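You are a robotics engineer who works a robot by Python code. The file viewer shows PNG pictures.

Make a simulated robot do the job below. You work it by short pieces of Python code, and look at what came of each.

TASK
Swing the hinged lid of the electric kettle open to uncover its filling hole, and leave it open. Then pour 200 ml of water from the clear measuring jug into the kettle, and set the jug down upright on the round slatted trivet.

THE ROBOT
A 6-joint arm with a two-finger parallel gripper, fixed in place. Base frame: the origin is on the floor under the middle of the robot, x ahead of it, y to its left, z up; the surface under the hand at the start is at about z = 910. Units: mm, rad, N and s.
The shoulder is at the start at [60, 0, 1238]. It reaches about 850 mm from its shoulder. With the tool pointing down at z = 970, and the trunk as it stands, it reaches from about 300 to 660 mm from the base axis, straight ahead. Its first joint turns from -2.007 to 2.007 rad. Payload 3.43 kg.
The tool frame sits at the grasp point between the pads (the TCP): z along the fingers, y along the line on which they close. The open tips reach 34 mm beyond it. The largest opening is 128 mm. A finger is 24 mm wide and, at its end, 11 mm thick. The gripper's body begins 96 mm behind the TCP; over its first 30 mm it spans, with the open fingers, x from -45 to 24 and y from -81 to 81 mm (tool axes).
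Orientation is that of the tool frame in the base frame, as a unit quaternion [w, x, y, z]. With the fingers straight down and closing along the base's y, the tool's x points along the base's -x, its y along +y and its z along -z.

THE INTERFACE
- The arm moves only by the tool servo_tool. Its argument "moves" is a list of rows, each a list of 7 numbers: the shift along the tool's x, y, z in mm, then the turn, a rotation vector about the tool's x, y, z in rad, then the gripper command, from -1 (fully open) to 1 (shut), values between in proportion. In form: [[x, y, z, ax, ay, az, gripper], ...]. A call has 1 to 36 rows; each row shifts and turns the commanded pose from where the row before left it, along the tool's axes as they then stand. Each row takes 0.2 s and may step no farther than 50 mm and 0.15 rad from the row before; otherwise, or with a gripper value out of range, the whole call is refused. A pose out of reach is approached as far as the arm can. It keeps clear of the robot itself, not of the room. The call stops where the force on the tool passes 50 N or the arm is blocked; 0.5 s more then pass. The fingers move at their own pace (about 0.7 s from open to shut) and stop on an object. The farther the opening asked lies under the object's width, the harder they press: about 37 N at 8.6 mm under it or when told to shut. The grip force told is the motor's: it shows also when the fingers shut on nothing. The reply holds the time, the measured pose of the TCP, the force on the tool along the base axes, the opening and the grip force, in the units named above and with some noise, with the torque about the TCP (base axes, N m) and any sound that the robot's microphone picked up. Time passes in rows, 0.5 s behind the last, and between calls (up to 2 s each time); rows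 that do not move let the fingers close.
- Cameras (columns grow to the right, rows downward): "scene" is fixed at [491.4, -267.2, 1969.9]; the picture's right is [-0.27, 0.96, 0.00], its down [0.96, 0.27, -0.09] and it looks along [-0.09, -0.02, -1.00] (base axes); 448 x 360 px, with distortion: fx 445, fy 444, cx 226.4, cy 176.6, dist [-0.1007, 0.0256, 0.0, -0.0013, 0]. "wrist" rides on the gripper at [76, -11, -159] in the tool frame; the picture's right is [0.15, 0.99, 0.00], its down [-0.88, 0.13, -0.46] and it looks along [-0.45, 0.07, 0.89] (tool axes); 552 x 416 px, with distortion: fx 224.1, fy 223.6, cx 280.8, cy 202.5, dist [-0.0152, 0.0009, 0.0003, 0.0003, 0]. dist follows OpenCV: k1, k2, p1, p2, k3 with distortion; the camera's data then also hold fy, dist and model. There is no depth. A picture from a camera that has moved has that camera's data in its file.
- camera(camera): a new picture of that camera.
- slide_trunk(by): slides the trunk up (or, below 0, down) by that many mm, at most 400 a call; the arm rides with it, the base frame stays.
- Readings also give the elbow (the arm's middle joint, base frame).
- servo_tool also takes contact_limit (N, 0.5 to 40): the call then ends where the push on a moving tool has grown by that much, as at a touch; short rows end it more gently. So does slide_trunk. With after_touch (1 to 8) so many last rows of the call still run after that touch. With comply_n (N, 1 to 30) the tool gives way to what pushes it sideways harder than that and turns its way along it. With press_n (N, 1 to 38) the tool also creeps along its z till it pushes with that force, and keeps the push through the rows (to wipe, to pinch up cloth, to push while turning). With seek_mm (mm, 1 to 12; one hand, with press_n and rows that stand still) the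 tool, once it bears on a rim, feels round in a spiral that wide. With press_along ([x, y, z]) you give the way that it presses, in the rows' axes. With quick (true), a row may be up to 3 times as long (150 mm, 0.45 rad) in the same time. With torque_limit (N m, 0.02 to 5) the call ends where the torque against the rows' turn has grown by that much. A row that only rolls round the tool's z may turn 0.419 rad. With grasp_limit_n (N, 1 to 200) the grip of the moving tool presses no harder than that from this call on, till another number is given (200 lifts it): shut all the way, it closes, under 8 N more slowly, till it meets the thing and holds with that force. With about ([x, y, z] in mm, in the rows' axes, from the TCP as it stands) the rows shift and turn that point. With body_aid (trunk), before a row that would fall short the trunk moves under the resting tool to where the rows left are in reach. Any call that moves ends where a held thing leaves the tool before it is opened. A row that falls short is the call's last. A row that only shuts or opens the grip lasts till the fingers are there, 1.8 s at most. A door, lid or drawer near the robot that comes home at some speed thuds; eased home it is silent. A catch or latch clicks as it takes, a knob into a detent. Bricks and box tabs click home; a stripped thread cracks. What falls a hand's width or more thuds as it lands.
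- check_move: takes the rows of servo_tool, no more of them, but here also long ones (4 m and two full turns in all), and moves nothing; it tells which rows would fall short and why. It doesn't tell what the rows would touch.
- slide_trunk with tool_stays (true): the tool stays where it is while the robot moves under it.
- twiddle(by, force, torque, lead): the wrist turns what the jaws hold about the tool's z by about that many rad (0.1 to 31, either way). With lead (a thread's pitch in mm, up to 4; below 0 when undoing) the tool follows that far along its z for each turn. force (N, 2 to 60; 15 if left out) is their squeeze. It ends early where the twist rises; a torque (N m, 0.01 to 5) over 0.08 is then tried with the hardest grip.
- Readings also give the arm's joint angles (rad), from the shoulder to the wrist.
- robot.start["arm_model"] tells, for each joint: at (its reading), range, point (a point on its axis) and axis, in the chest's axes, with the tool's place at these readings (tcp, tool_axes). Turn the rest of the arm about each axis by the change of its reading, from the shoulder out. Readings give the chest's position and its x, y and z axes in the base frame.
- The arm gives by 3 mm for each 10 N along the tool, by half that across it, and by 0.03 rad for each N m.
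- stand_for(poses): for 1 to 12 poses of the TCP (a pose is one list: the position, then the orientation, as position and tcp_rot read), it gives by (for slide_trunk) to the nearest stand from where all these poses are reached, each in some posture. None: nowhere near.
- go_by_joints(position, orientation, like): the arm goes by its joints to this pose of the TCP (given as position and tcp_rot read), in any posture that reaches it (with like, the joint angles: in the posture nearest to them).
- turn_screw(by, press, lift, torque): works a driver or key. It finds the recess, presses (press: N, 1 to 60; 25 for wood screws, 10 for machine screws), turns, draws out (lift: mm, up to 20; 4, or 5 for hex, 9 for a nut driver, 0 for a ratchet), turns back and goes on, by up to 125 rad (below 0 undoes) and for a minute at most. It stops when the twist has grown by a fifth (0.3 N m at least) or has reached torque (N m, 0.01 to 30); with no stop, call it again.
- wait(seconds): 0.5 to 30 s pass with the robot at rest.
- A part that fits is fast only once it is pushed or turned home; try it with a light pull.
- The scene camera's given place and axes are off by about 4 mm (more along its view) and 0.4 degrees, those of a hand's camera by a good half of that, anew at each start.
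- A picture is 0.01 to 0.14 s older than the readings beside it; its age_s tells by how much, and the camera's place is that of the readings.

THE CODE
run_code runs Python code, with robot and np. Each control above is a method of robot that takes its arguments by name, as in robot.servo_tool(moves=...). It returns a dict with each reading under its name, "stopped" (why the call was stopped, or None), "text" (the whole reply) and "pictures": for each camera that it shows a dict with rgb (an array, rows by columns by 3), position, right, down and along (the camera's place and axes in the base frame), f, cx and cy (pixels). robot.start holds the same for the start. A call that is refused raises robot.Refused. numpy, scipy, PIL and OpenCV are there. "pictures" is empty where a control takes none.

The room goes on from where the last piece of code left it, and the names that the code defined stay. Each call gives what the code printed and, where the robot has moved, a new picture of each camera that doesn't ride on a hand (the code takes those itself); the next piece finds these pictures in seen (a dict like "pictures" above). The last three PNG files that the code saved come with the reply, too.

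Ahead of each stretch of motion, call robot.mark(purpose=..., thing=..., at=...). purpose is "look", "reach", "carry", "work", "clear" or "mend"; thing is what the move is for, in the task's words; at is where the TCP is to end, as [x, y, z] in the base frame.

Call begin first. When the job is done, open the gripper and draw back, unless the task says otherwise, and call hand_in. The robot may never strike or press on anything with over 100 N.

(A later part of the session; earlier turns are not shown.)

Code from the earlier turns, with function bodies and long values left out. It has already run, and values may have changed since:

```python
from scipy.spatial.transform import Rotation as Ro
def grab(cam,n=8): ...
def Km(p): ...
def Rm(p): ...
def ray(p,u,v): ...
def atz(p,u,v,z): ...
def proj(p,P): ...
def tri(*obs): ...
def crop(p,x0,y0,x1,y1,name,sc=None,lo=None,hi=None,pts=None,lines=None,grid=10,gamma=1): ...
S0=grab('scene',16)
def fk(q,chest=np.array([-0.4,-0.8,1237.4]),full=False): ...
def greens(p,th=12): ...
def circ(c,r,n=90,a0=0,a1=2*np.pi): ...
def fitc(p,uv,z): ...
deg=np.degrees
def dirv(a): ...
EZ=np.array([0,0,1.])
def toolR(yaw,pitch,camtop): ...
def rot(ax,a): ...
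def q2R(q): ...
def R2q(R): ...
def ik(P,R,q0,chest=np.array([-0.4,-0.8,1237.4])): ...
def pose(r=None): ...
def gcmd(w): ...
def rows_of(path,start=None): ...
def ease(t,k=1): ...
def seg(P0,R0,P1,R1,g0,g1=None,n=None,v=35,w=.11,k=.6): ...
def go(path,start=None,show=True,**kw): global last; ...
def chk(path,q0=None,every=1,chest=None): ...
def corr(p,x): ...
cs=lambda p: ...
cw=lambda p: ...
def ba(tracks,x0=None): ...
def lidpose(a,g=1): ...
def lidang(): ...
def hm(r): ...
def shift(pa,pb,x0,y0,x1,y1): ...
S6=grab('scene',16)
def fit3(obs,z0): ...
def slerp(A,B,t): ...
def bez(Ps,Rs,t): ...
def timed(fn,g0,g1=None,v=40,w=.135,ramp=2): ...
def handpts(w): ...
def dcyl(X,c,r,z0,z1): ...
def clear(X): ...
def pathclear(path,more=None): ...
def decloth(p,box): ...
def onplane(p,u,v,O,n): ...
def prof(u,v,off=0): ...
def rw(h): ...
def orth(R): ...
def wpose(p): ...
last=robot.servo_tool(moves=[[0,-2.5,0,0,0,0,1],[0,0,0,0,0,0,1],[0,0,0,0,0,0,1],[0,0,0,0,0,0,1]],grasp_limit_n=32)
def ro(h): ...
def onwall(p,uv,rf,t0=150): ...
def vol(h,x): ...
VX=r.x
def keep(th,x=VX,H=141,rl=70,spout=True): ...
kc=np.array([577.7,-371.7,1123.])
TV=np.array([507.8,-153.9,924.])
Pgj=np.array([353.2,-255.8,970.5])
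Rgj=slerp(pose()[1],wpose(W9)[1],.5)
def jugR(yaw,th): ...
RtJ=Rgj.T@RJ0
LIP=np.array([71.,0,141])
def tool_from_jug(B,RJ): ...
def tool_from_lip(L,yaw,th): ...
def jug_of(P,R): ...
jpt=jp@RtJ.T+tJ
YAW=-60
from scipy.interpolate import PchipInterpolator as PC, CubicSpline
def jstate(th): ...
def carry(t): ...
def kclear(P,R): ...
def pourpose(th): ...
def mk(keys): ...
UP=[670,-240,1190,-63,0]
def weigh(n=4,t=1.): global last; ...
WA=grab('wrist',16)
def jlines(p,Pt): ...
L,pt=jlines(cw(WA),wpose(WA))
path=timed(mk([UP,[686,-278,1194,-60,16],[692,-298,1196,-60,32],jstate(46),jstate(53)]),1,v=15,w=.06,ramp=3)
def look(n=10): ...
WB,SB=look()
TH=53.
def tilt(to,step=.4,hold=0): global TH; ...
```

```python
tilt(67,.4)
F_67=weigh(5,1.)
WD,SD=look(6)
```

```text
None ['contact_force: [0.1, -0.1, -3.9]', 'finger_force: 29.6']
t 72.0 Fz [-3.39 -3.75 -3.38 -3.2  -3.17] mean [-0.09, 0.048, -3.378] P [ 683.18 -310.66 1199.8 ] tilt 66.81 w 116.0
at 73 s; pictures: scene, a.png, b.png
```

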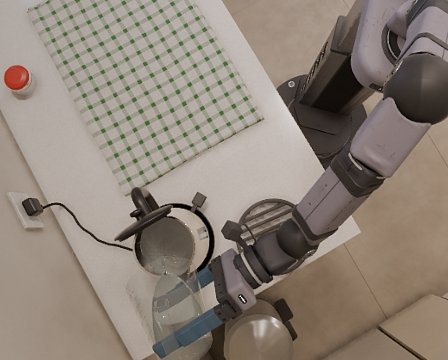

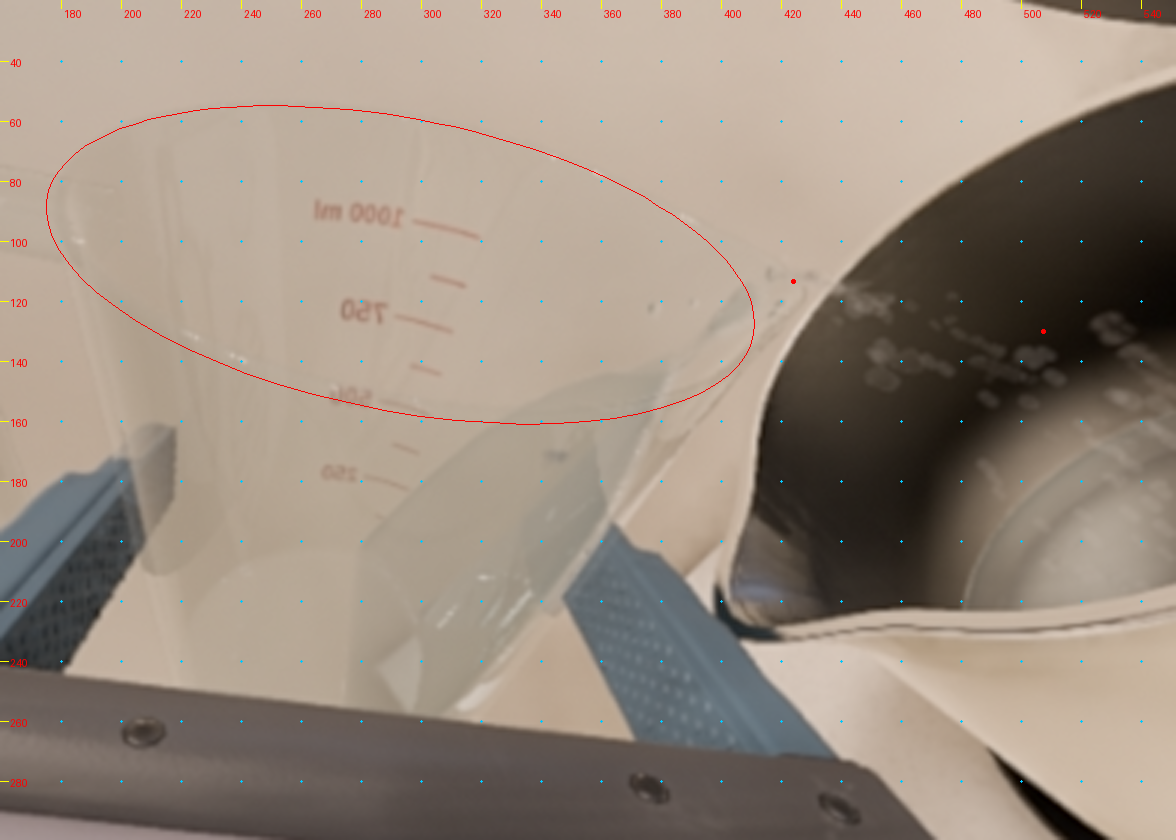

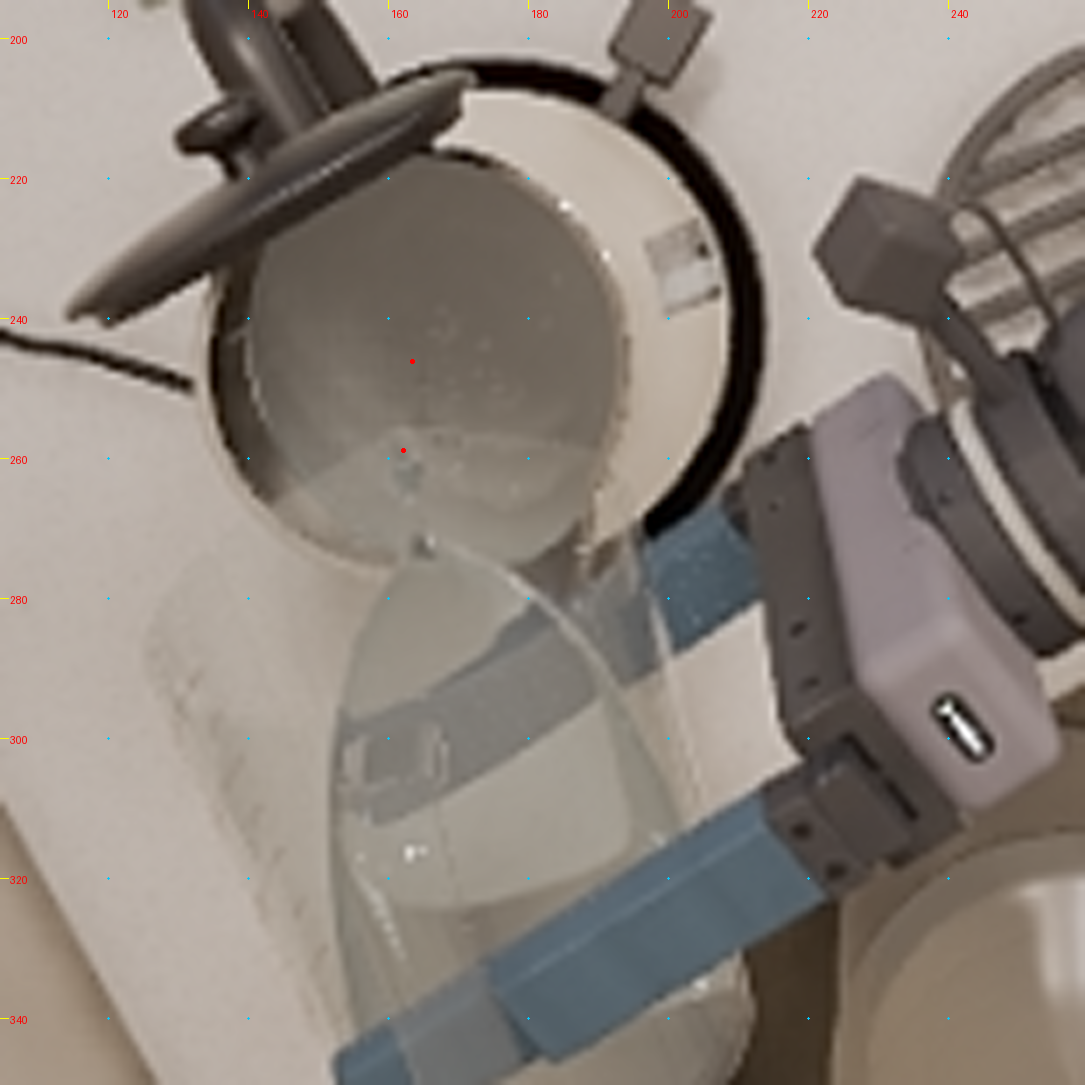

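```python
F_67=weigh(3,2.)
WD=grab('wrist',8);SD_=grab('scene',8)
def wvol(up,c,x=VX):
    hs=np.arange(x[2]+.25,141,.5);r=x[0]+x[1]*hs;s_=np.hypot(up[0],up[1])+1e-9
    cc=np.clip((up[2]*hs-c)/s_/r,-1,1)
    return (r*r*(np.arccos(cc)-cc*np.sqrt(1-cc*cc))).sum()*.5/1e3
from scipy.optimize import brentq
def wline(V,B,RJ):
    up=RJ.T@EZ;c=brentq(lambda c:wvol(up,c)-V,-100,200);pts=[]
    for a in np.linspace(-np.pi,np.pi,241):
        e=up[0]*np.cos(a)+up[1]*np.sin(a);h=(c-e*VX[0])/(e*VX[1]+up[2])
        if VX[2]-1<=h<=141: r=VX[0]+VX[1]*h;pts.append([r*np.cos(a),r*np.sin(a),h])
    pts.append(pts[0]);return np.array(pts)@RJ.T+B
def wshow(W,S,Vs,n1='a.png',n2='b.png'):
    B,RJ=jug_of(*wpose(W))
    crop(W,220,90,470,270,n1,lo=110,hi=210,grid=20,lines=[proj(cw(W),wline(V,B,RJ)) for V in Vs])
    if S is not None: crop(S,125,235,235,360,n2,lo=70,hi=200,grid=20,lines=[proj(cs(S),wline(V,B,RJ)) for V in Vs])
wshow(WD,SD_,(100,150,200));wshow(WB,None,(250,303,350),'c.png')
```

```text
t 81.2 Fz [-3.04 -3.31 -3.18] mean [0.027, 0.027, -3.177] P [ 683.1  -310.6  1199.83] tilt 66.81 w 116.0
at 82 s; pictures: scene, a.png, b.png, c.png
```

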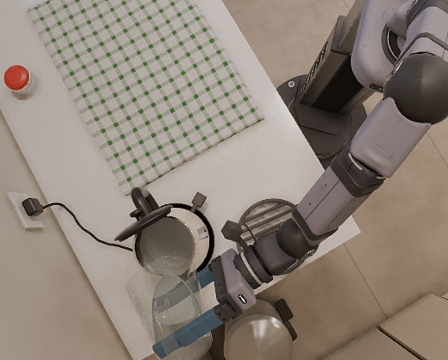

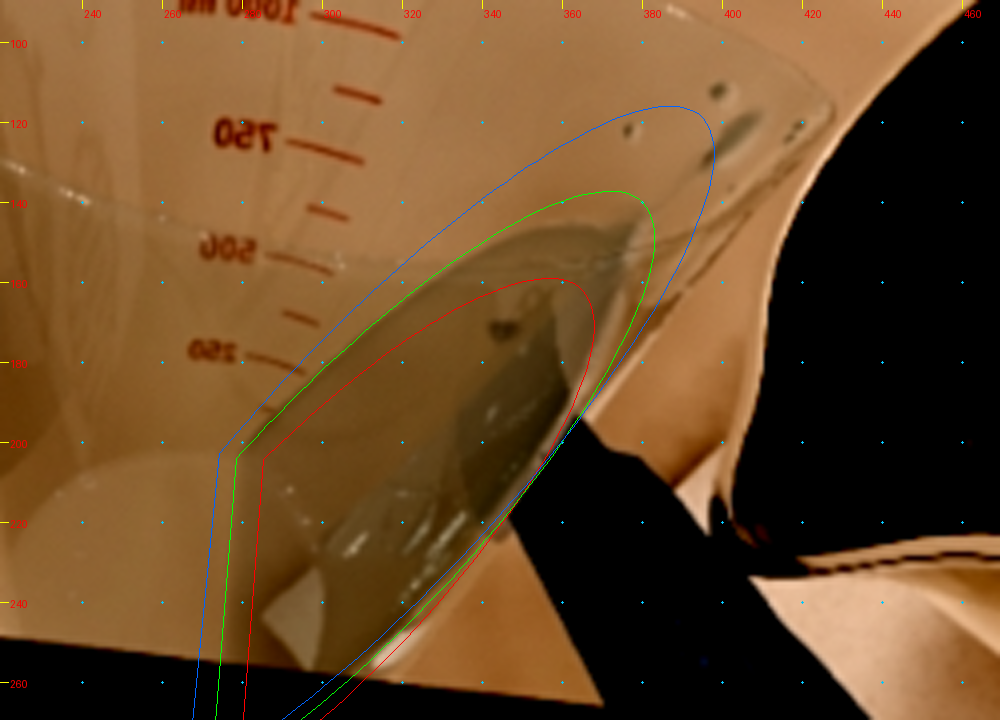

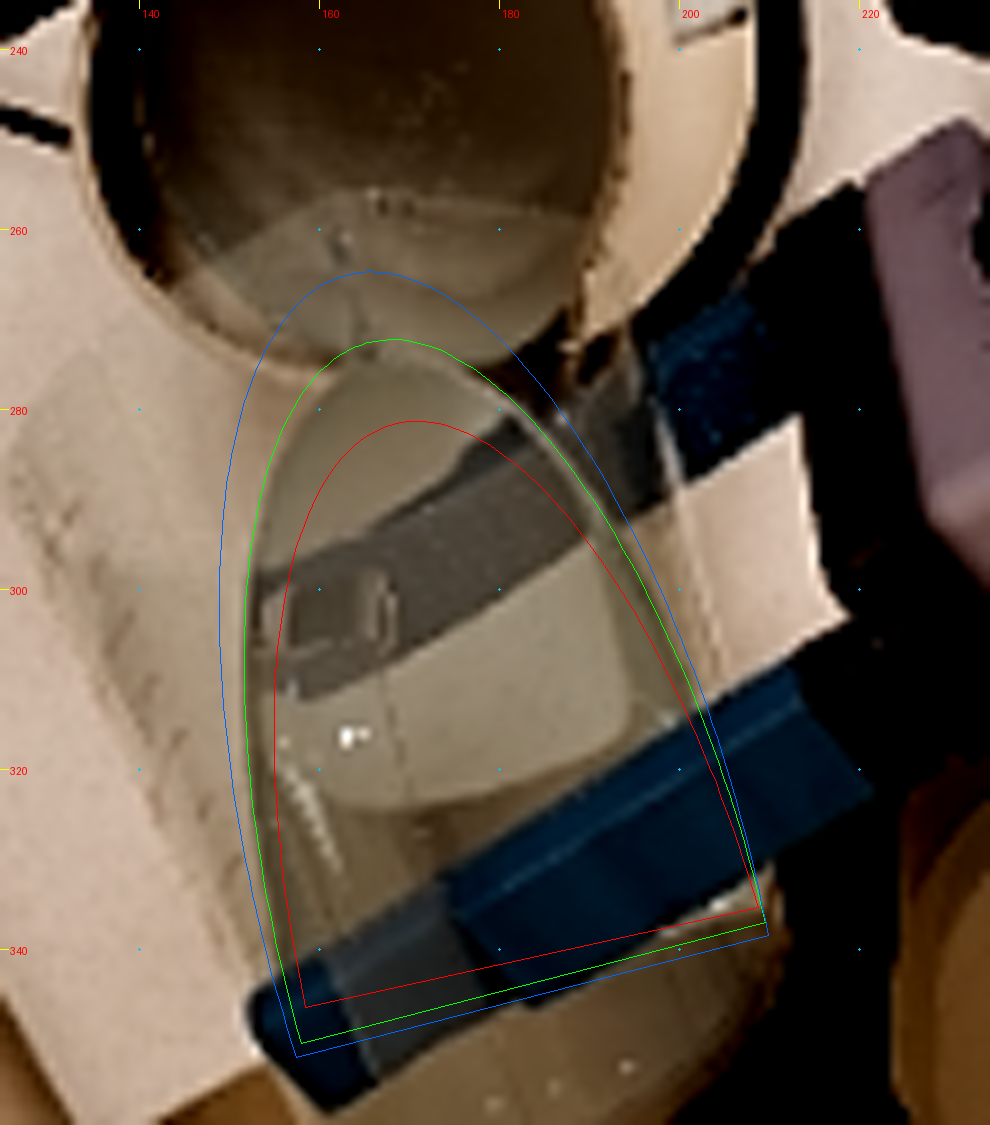

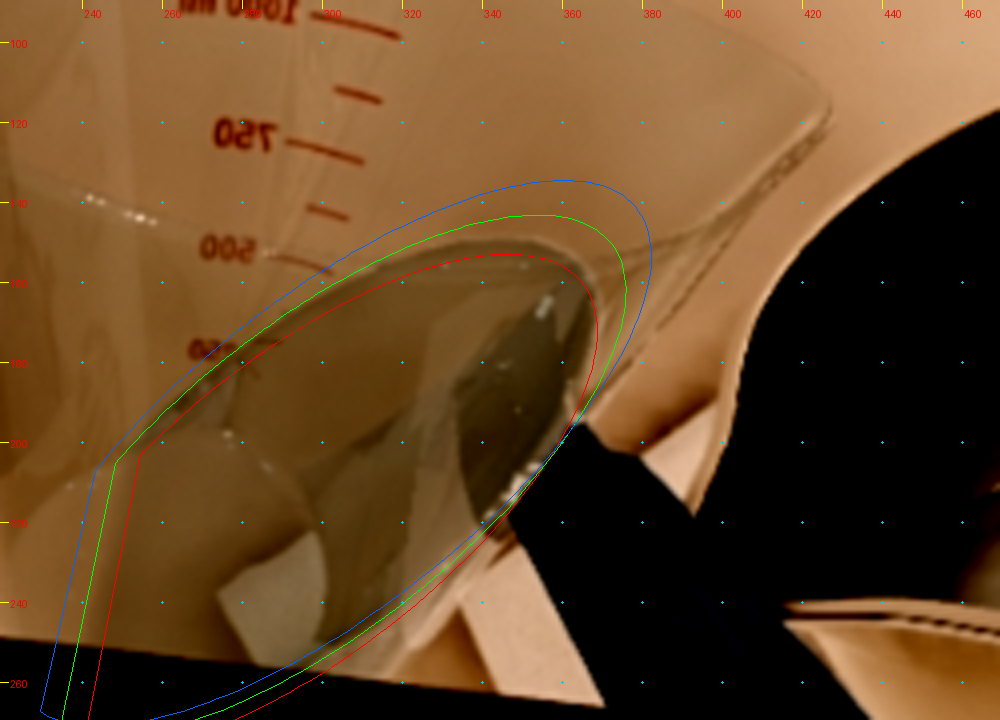

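```python
rl=brentq(lambda r:keep(66.8,rl=r)-151,50,80);print(rl,[(t,round(keep(t,rl=rl))) for t in(68,69,69.5,70,70.5,71)])
tilt(69.8,.3)
weigh(3,1.5)
F_70=weigh(3,2.)
WE=grab('wrist',8);SE=grab('scene',8)
wshow(WE,SE,(80,103,125))
```

```text
66.01993506834984 [(68, 132), (69, 117), (69.5, 109), (70, 102), (70.5, 95), (71, 89)]
None ['contact_force: [-0.3, -0.1, -3.2]', 'finger_force: 29.4']
t 91.3 Fz [-2.85 -2.86 -2.79] mean [-0.057, -0.157, -2.833] P [ 681.8 -311.6 1202. ] tilt 69.21 w 116.0
t 97.5 Fz [-2.87 -2.9  -3.1 ] mean [-0.04, -0.003, -2.957] P [ 681.8 -311.6 1202. ] tilt 69.21 w 116.0
at 99 s; pictures: scene, a.png, b.png
```

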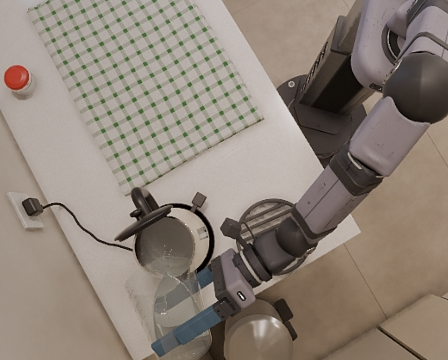

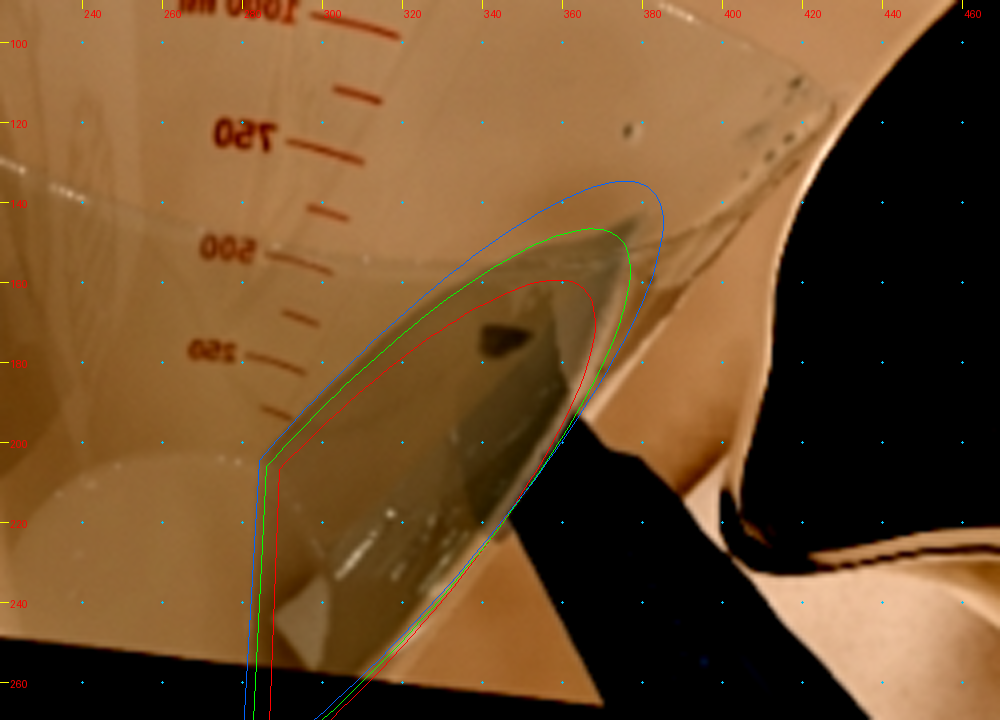

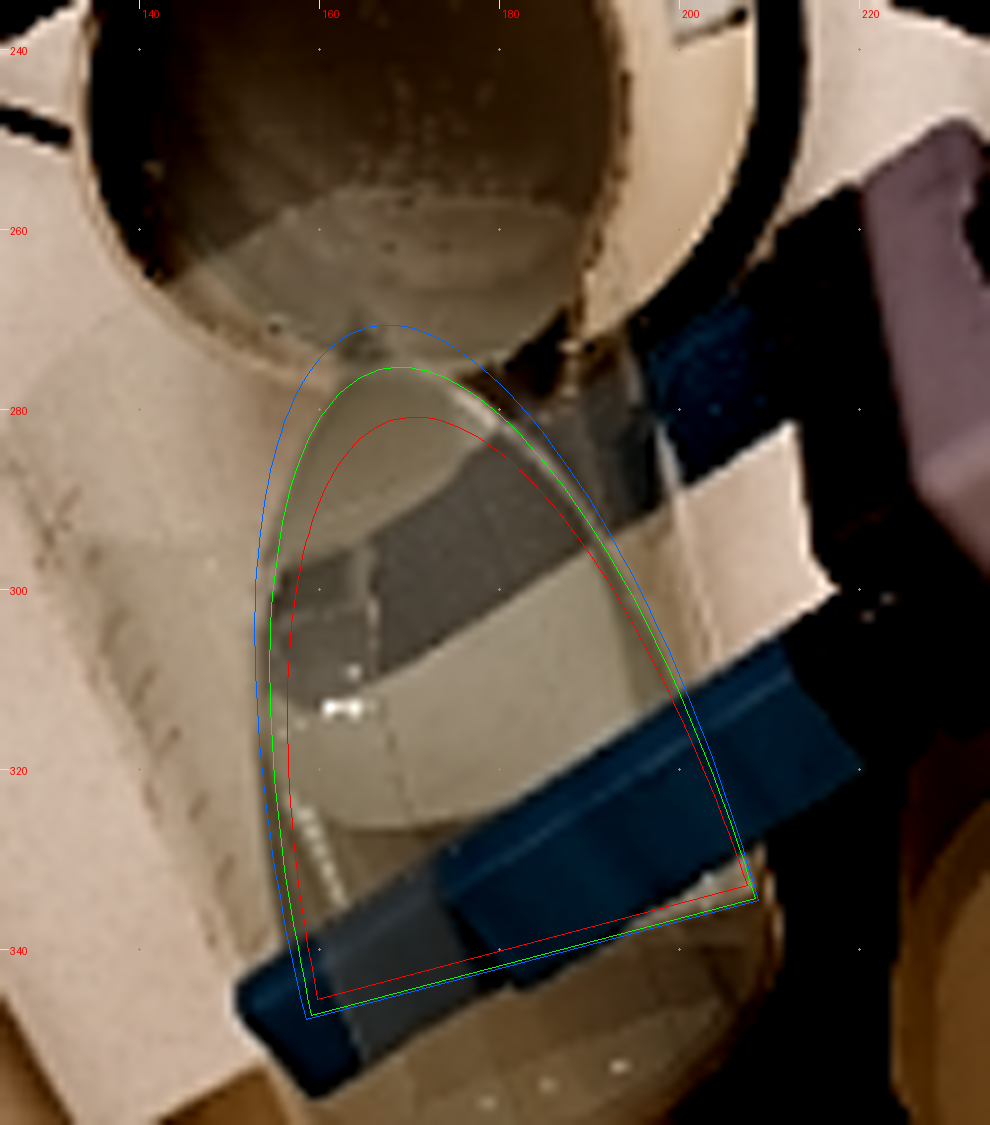

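```python
tilt(71.05,.25)
weigh(2,1.5)
F_71=weigh(3,2.5)
WF=grab('wrist',8);SF=grab('scene',8)
wshow(WF,SF,(80,103,125))
for W in(WB,WD,WE,WF): print(deg(np.arccos((wpose(W)[1]@RtJ)[2,2])))
```

```text
None ['contact_force: [0.9, -0.9, -2.9]', 'finger_force: 29.1']
t 105.4 Fz [-2.54 -2.63] mean [0.055, -0.12, -2.585] P [ 680.5 -311.5 1202.3] tilt 70.87 w 116.0
t 113.1 Fz [-2.56 -2.77 -2.69] mean [0.06, -0.017, -2.673] P [ 680.47 -311.5  1202.3 ] tilt 70.87 w 115.7
52.86351583673996
66.80724786027788
69.42640310313638
70.76397855238092
at 114 s; pictures: scene, a.png, b.png
```

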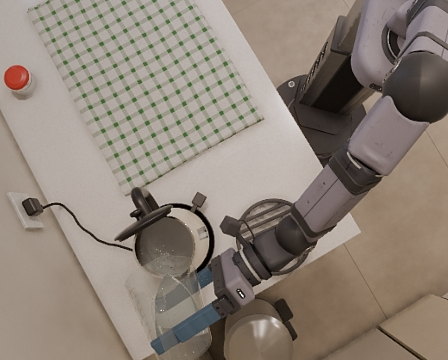

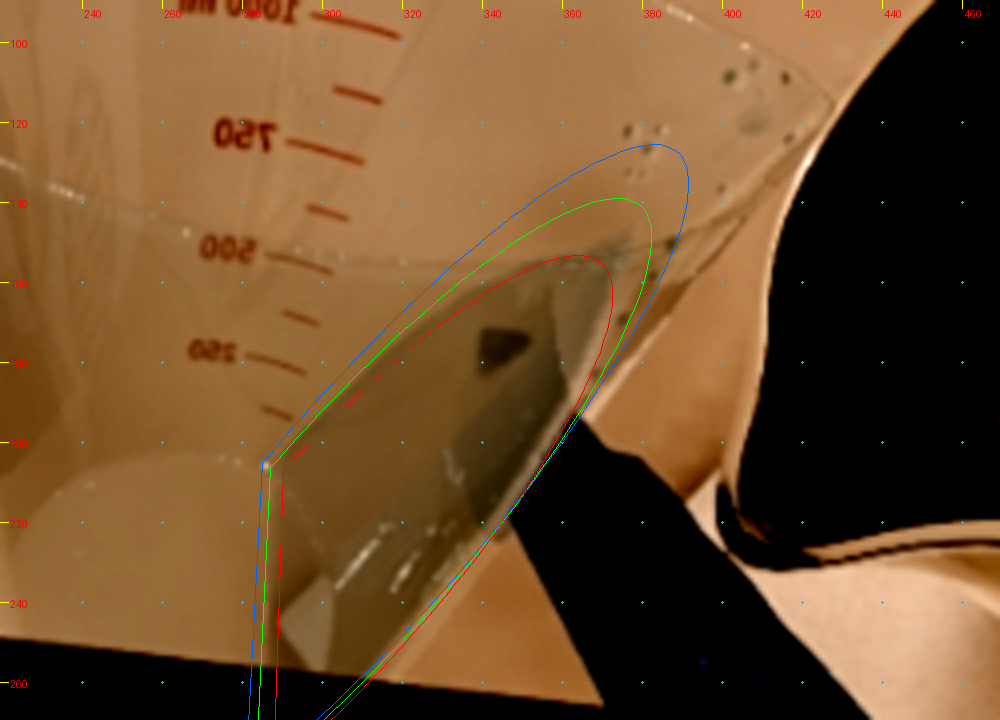

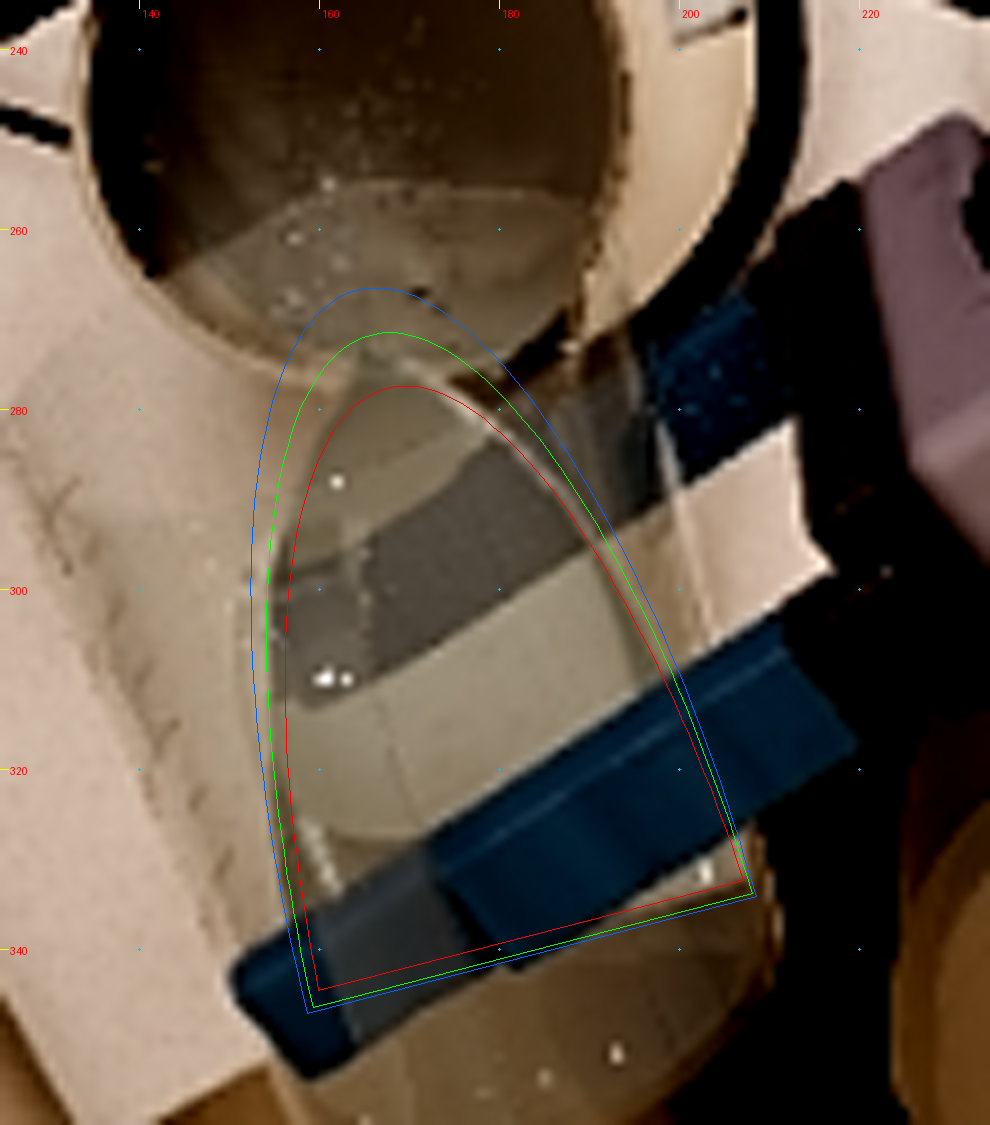

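```python
YS=-68
Pset,Rset=tool_from_jug(TV,jugR(YS,0));print(Pset)
keys=[jstate(TH),jstate(64),jstate(56),jstate(46),[692,-296,1197,-60,32],[684,-272,1194,-61,16],[655,-225,1180,-63,3],[590,-172,1135,-66,0],[528,-155,1070,YS,0],[*(Pset+[0,0,45]),YS,0],[*(Pset+[0,0,14]),YS,0]]
path=timed(mk(keys),1,v=22,w=.075,ramp=3)
print(len(path),[kclear(*x[:2])[0] for x in path]);q=chk(path,every=6);pathclear(path,jpt)
chk(seg(Pset,Rset,Pset-120*Rset[:,2],Rset,-1),q)
c=robot.check_move(moves=rows_of(path,pourpose(TH)))['text'];print(c)
if c.startswith('every') and len(path)<=36 and min(kclear(*x[:2])[0] for x in path)>=8:
    robot.mark(purpose='carry',thing='measuring jug to the round slatted trivet',at=[float(x) for x in Pset])
    go(path,start=pourpose(TH))
    F_end=weigh(2,2.)
    WG=grab('wrist',16);SG=grab('scene',8)
    B,RJ=jug_of(*wpose(WG));print(B,RJ[:,2]*100)
    crop(WG,200,140,360,270,'a.png',gamma=.8,grid=20,lines=[proj(cw(WG),wline(V,B,RJ)) for V in(80,103,125)])
    crop(WG,200,140,360,270,'c.png',gamma=.8,grid=20)
    crop(SG,215,180,335,300,'b.png',gamma=.8,grid=20,lines=[proj(cs(SG),circ(TV,90)),proj(cs(SG),circ(B,48))])
```

```text
[ 504.8  -154.58  983.5 ]
32 [10, 10, 11, 10, 9, 9, 11, 12, 15, 20, 24, 28, 29, 29, 31, 33, 35, 42, 52, 62, 72, 80, 88, 92, 96, 98, 100, 101, 101, 99, 98, 97]
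0 [ 682. -311. 1200.] [ 0.33  0.75  0.    1.66 -2.59  0.8   0.88] 0.0 0.27
6 [ 695. -304. 1191.] [ 0.28  0.77  0.    1.54 -2.29  0.67  0.26] 0.0 0.57
12 [ 688. -285. 1196.] [ 0.2   0.75  0.    1.47 -1.86  0.7  -0.51] 0.0 1.0
18 [ 642. -211. 1173.] [ 0.    0.73  0.    1.57 -1.61  0.99 -0.88] 0.0 0.99
24 [ 552. -159. 1100.] [-0.15  0.74  0.    1.89 -1.61  1.14 -0.54] 0.0 0.67
30 [ 505. -155. 1003.] [-0.18  0.96  0.    1.97 -1.7   1.19 -0.22] 0.0 0.59
31 [ 505. -155.  998.] [-0.18  0.98  0.    1.96 -1.7   1.19 -0.21] 0.0 0.6
{'kettle': (11, 4), 'lid': (58, 0), 'khandle': (87, 0), 'switch': (114, 31), 'jug': (40, 31), 'triv': (12, 31), 'table': (26, 31)}
0 [ 497. -134.  991.] [-0.24  1.    0.    1.97 -1.65  1.2  -0.19] 0.0 0.6
1 [ 484. -102. 1004.] [-0.34  0.95  0.    2.   -1.55  1.22 -0.2 ] 0.0 0.56
2 [ 470.  -70. 1017.] [-0.43  0.91  0.    2.02 -1.45  1.24 -0.22] 0.0 0.54
3 [ 462.  -50. 1025.] [-0.49  0.89  0.    2.03 -1.39  1.25 -0.24] 0.0 0.54
every row is in reach
time_s: 123.4
position: [504.4, -156.3, 998.2]
tcp_rot: [0.319, 0.68, -0.458, 0.475]
contact_force: [-0.3, -0.1, -2.1]
torque: [0.01, 0.01, 0.01]
width: 115.7
finger_force: 29.6
joint angles: [-0.175, 0.977, 0.0, 1.962, -1.703, 1.185, -0.215]
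elbow: [323.2, 45.6, 1375.9]
joints allow a turn about the tool's z of: [3.142, -2.793]
trunk travel left (down, up): [-918.0, 72.0]
chest position: [1.2, -0.3, 1238.1]
chest axes: [[1.0, 0.0, -0.0002], [0.0, 1.0, 0.0002], [0.0002, -0.0002, 1.0]]
t 127.4 Fz [-2.49 -2.48] mean [0.09, -0.115, -2.485] P [ 504.3 -156.1  998.4] tilt 0.19 w 115.7
[ 504.45 -154.93  939.94] [  0.4   -0.15 100.  ]
at 127 s; pictures: scene, a.png, c.png, b.png
```

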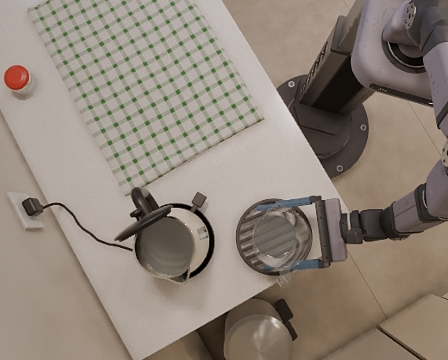

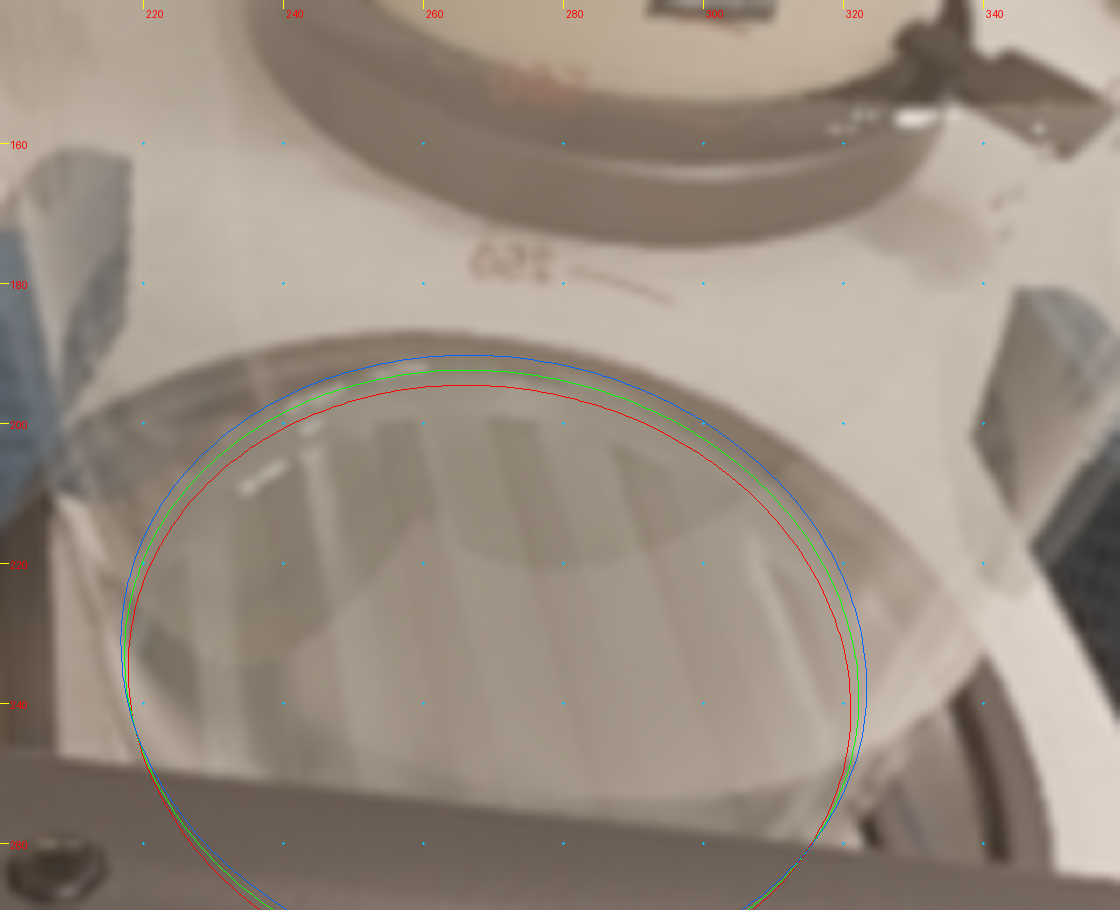

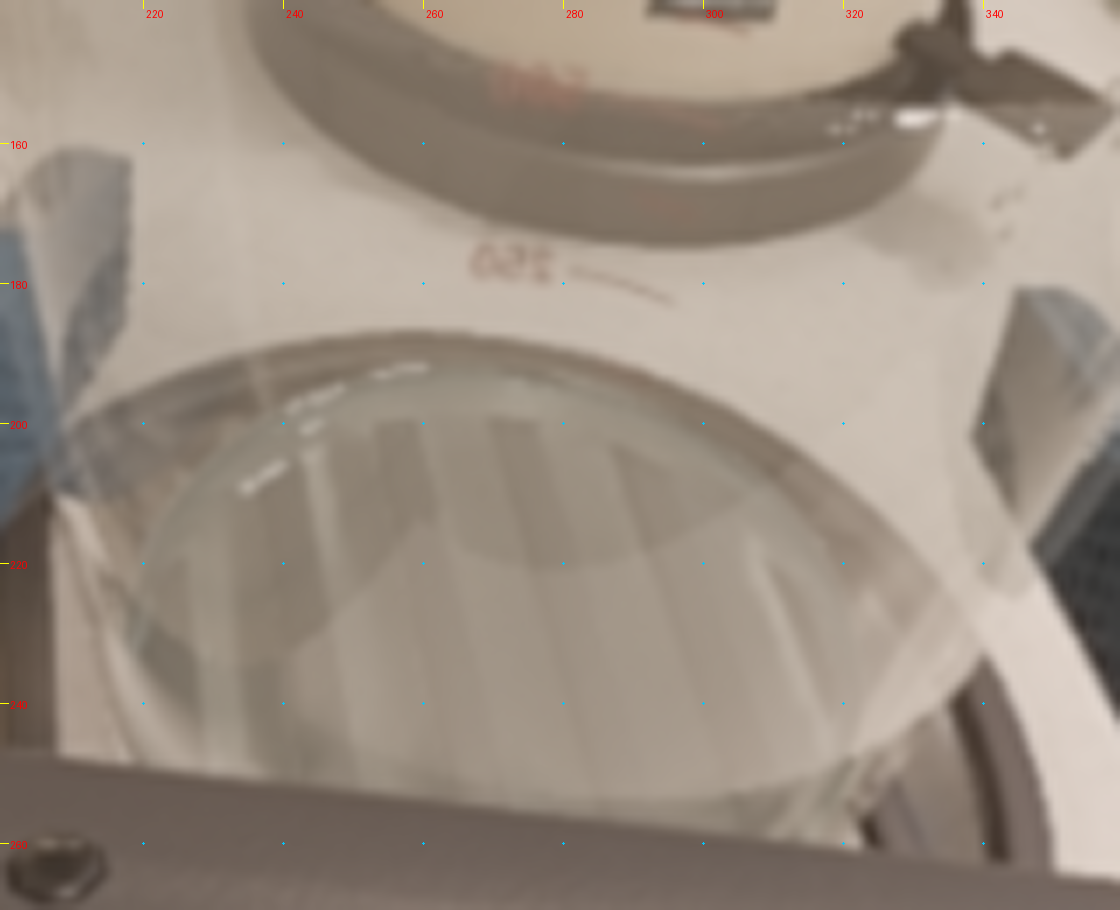

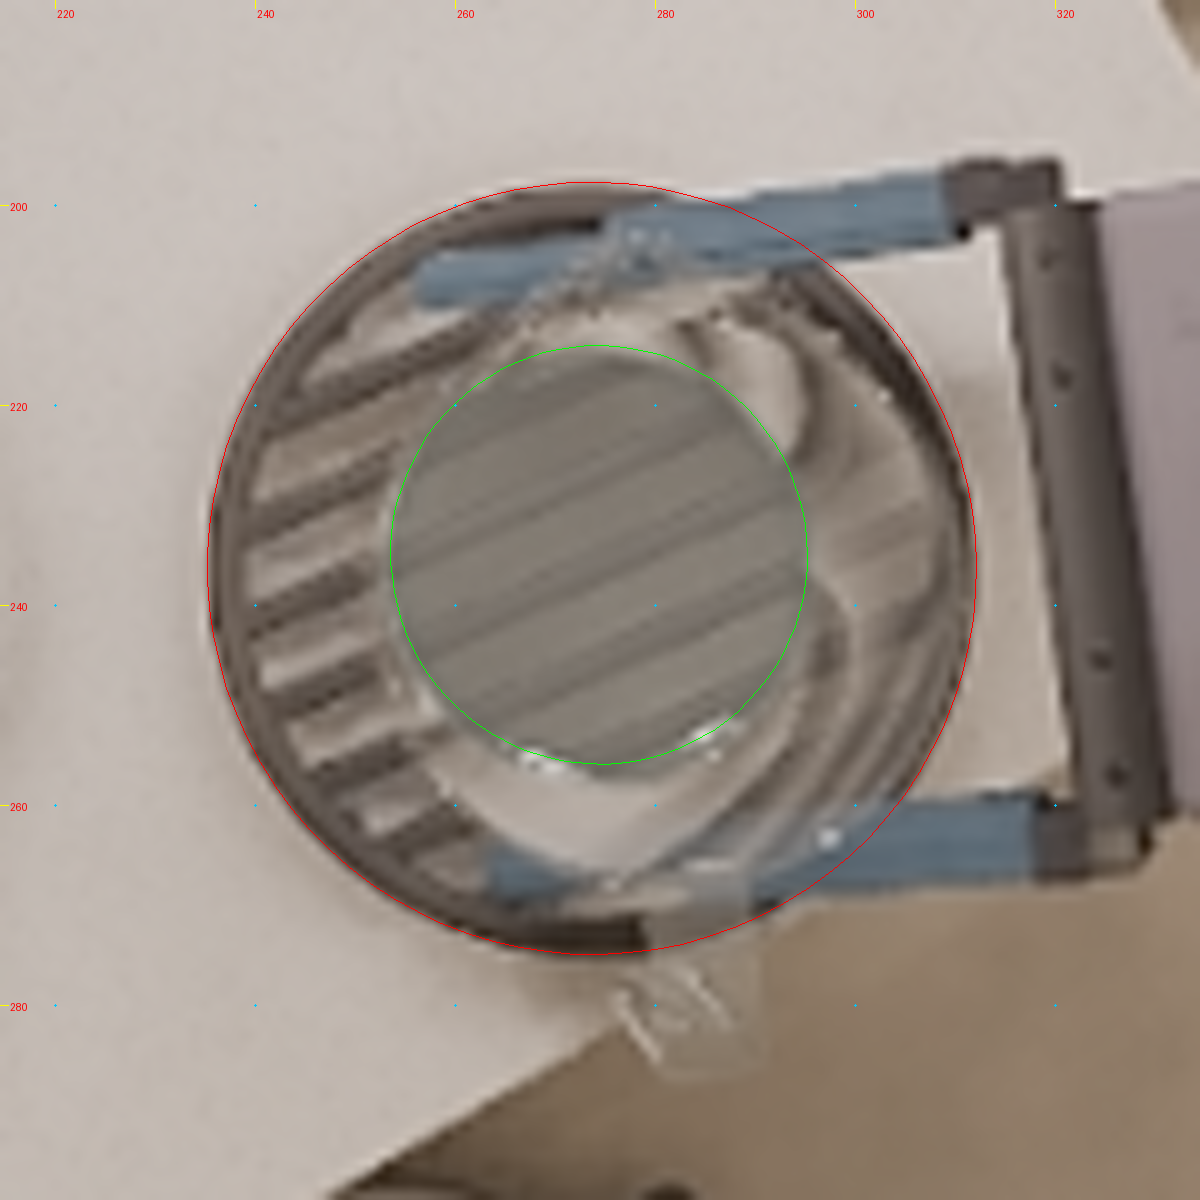

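```python
P,R=pose()
dz=np.cumsum([3,4,3,2,1.5,1.5,1.5,1.5,1.5,1.5,1.5,1.5])
go([(P+[min(d,7)/7*1.5,0,-d],R,1) for d in dz],contact_limit=3)
weigh(1,.6)
```

```text
time_s: 129.0
position: [504.8, -155.5, 987.6]
tcp_rot: [0.321, 0.679, -0.459, 0.474]
contact_force: [0.4, 1.2, -1.8]
torque: [-0.01, 0.02, 0.02]
width: 115.7
finger_force: 29.0
joint angles: [-0.173, 1.011, 0.0, 1.941, -1.709, 1.185, -0.202]
elbow: [325.3, 46.5, 1366.7]
joints allow a turn about the tool's z of: [3.142, -2.793]
trunk travel left (down, up): [-918.0, 72.0]
chest position: [1.0, -0.1, 1238.0]
chest axes: [[1.0, 0.0, -0.0001], [0.0, 1.0, 0.0], [0.0001, 0.0, 1.0]]
stopped in row 6: the force on the tool changed by as much as was asked; the commanded pose now lies on the row's line, as far along as the tool got
t 129.6 Fz [-2.42] mean [-0.06, -0.22, -2.42] P [ 505.1 -155.5  987.7] tilt 0.13 w 115.7
at 130 s; pictures: scene
```

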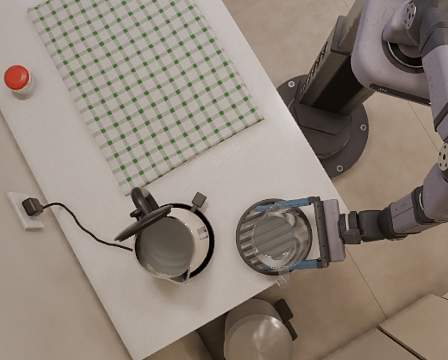

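```python
for i in range(4):
    P,R=pose()
    go([(P-[0,0,d],R,1) for d in (1,1.8,1.8,1.8,1.8,1.8)],show=False)
    print(last['position'],last.get('mean force'),last['stopped'])
    if last['mean force'][2]>-1.0: break
```

```text
[504.5, -155.2, 987.3] [0.35, -1.02, 2.47] None
at 131 s; pictures: scene
```

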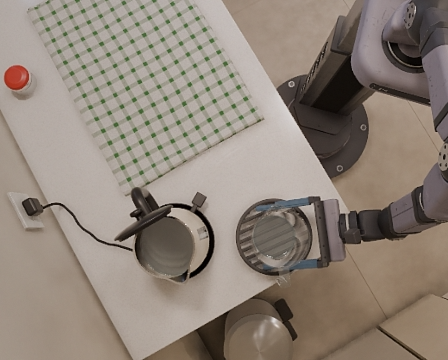

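```python
P,R=pose()
robot.mark(purpose='clear',thing='measuring jug on the trivet',at=[float(x) for x in P-160*R[:,2]])
rows=[[0,0,0,0,0,0,-1]]*3+[[0,0,-d,0,0,0,-1] for d in(6,12,18,24,30,30,25,15)]
last=robot.servo_tool(moves=rows);print(last['text'])
WH=grab('wrist',16);SH=grab('scene',16)
crop(WH,0,0,552,416,'a.png',sc=2,grid=0)
crop(SH,90,120,370,340,'b.png',gamma=.85,grid=0)
for n,b in dict(switch=(188,187,210,206),base=(211,225,220,258),jar=(3,62,40,100),cloth=(150,100,220,140)).items(): print(n,shift(S0,SH,*b))
print('lid',shift(S6,SH,108,225,130,241),'switch',shift(S6,SH,188,187,210,206))
```

```text
time_s: 135.3
position: [447.1, -16.6, 1041.7]
tcp_rot: [0.32, 0.68, -0.458, 0.475]
contact_force: [0.0, -0.8, 0.3]
torque: [-0.02, -0.01, -0.05]
width: 128.2
finger_force: 0.0
joint angles: [-0.595, 0.845, 0.0, 2.023, -1.272, 1.29, -0.279]
elbow: [267.2, 138.6, 1409.0]
joints allow a turn about the tool's z of: [3.142, -2.618]
trunk travel left (down, up): [-918.0, 72.0]
chest position: [0.5, -0.9, 1238.8]
chest axes: [[1.0, 0.0, 0.0], [0.0, 1.0, 0.0], [0.0, 0.0, 1.0]]
switch (array([-0.6 , -0.39], dtype=float32), 0.989)
base (array([-0.02, -0.  ], dtype=float32), 0.999)
jar (array([-0.01, -0.  ], dtype=float32), 1.0)
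cloth (array([0., 0.], dtype=float32), 1.0)
lid (array([0.09, 0.07], dtype=float32), 0.997) switch (array([-0.05, -0.03], dtype=float32), 0.999)
at 135 s; pictures: scene, a.png, b.png
```

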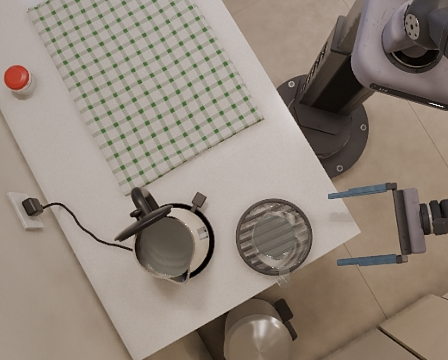

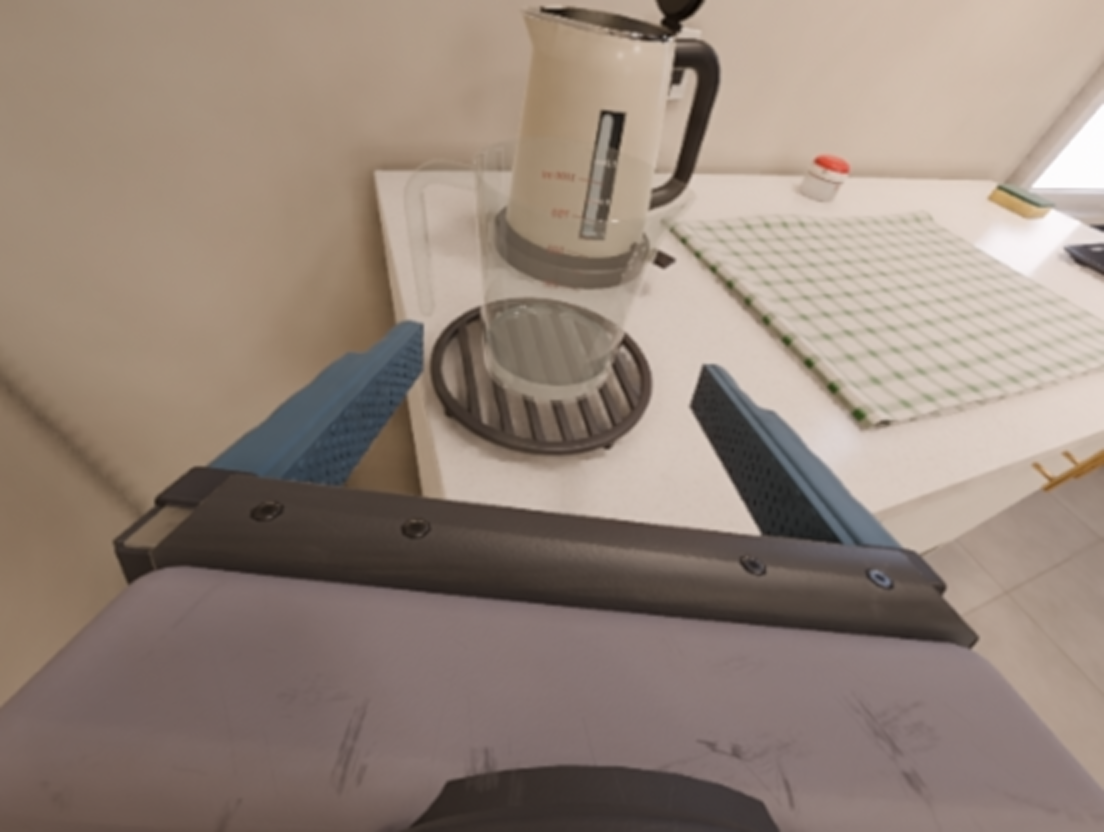

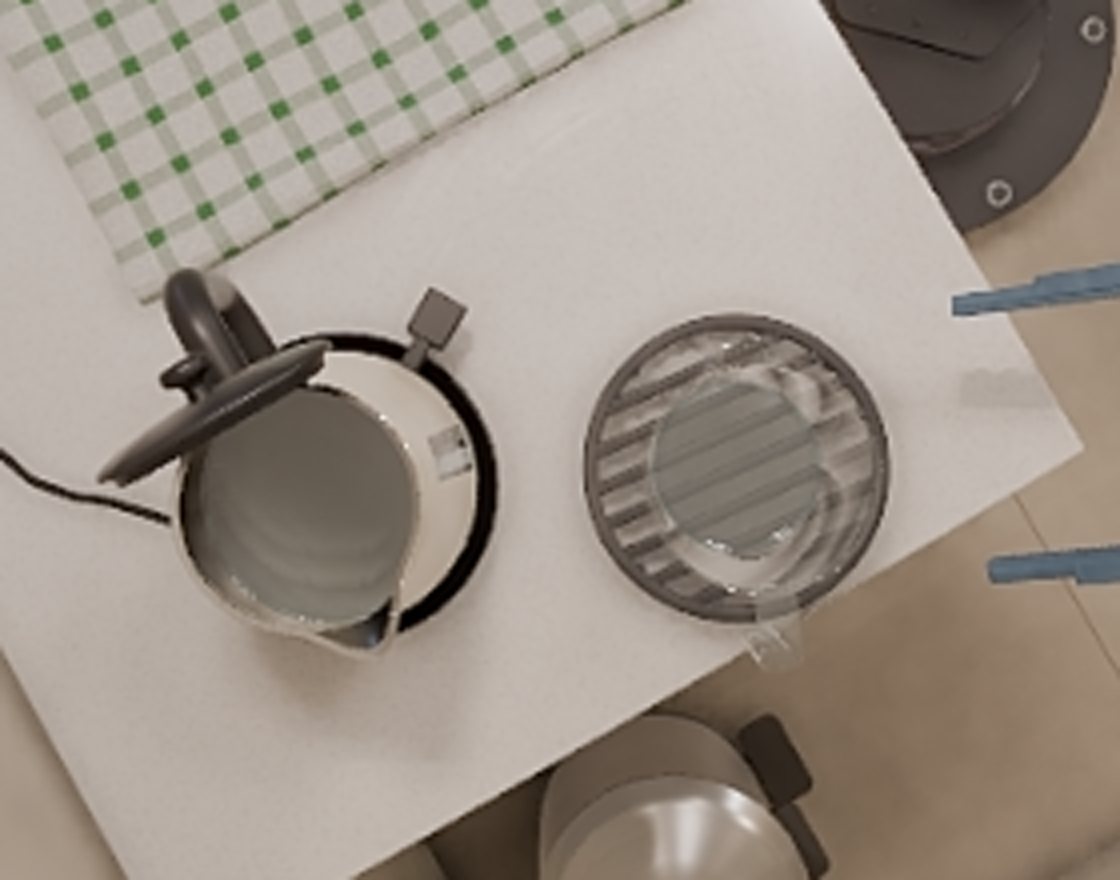

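Request:
hand_in()

```text
Handed in.
```

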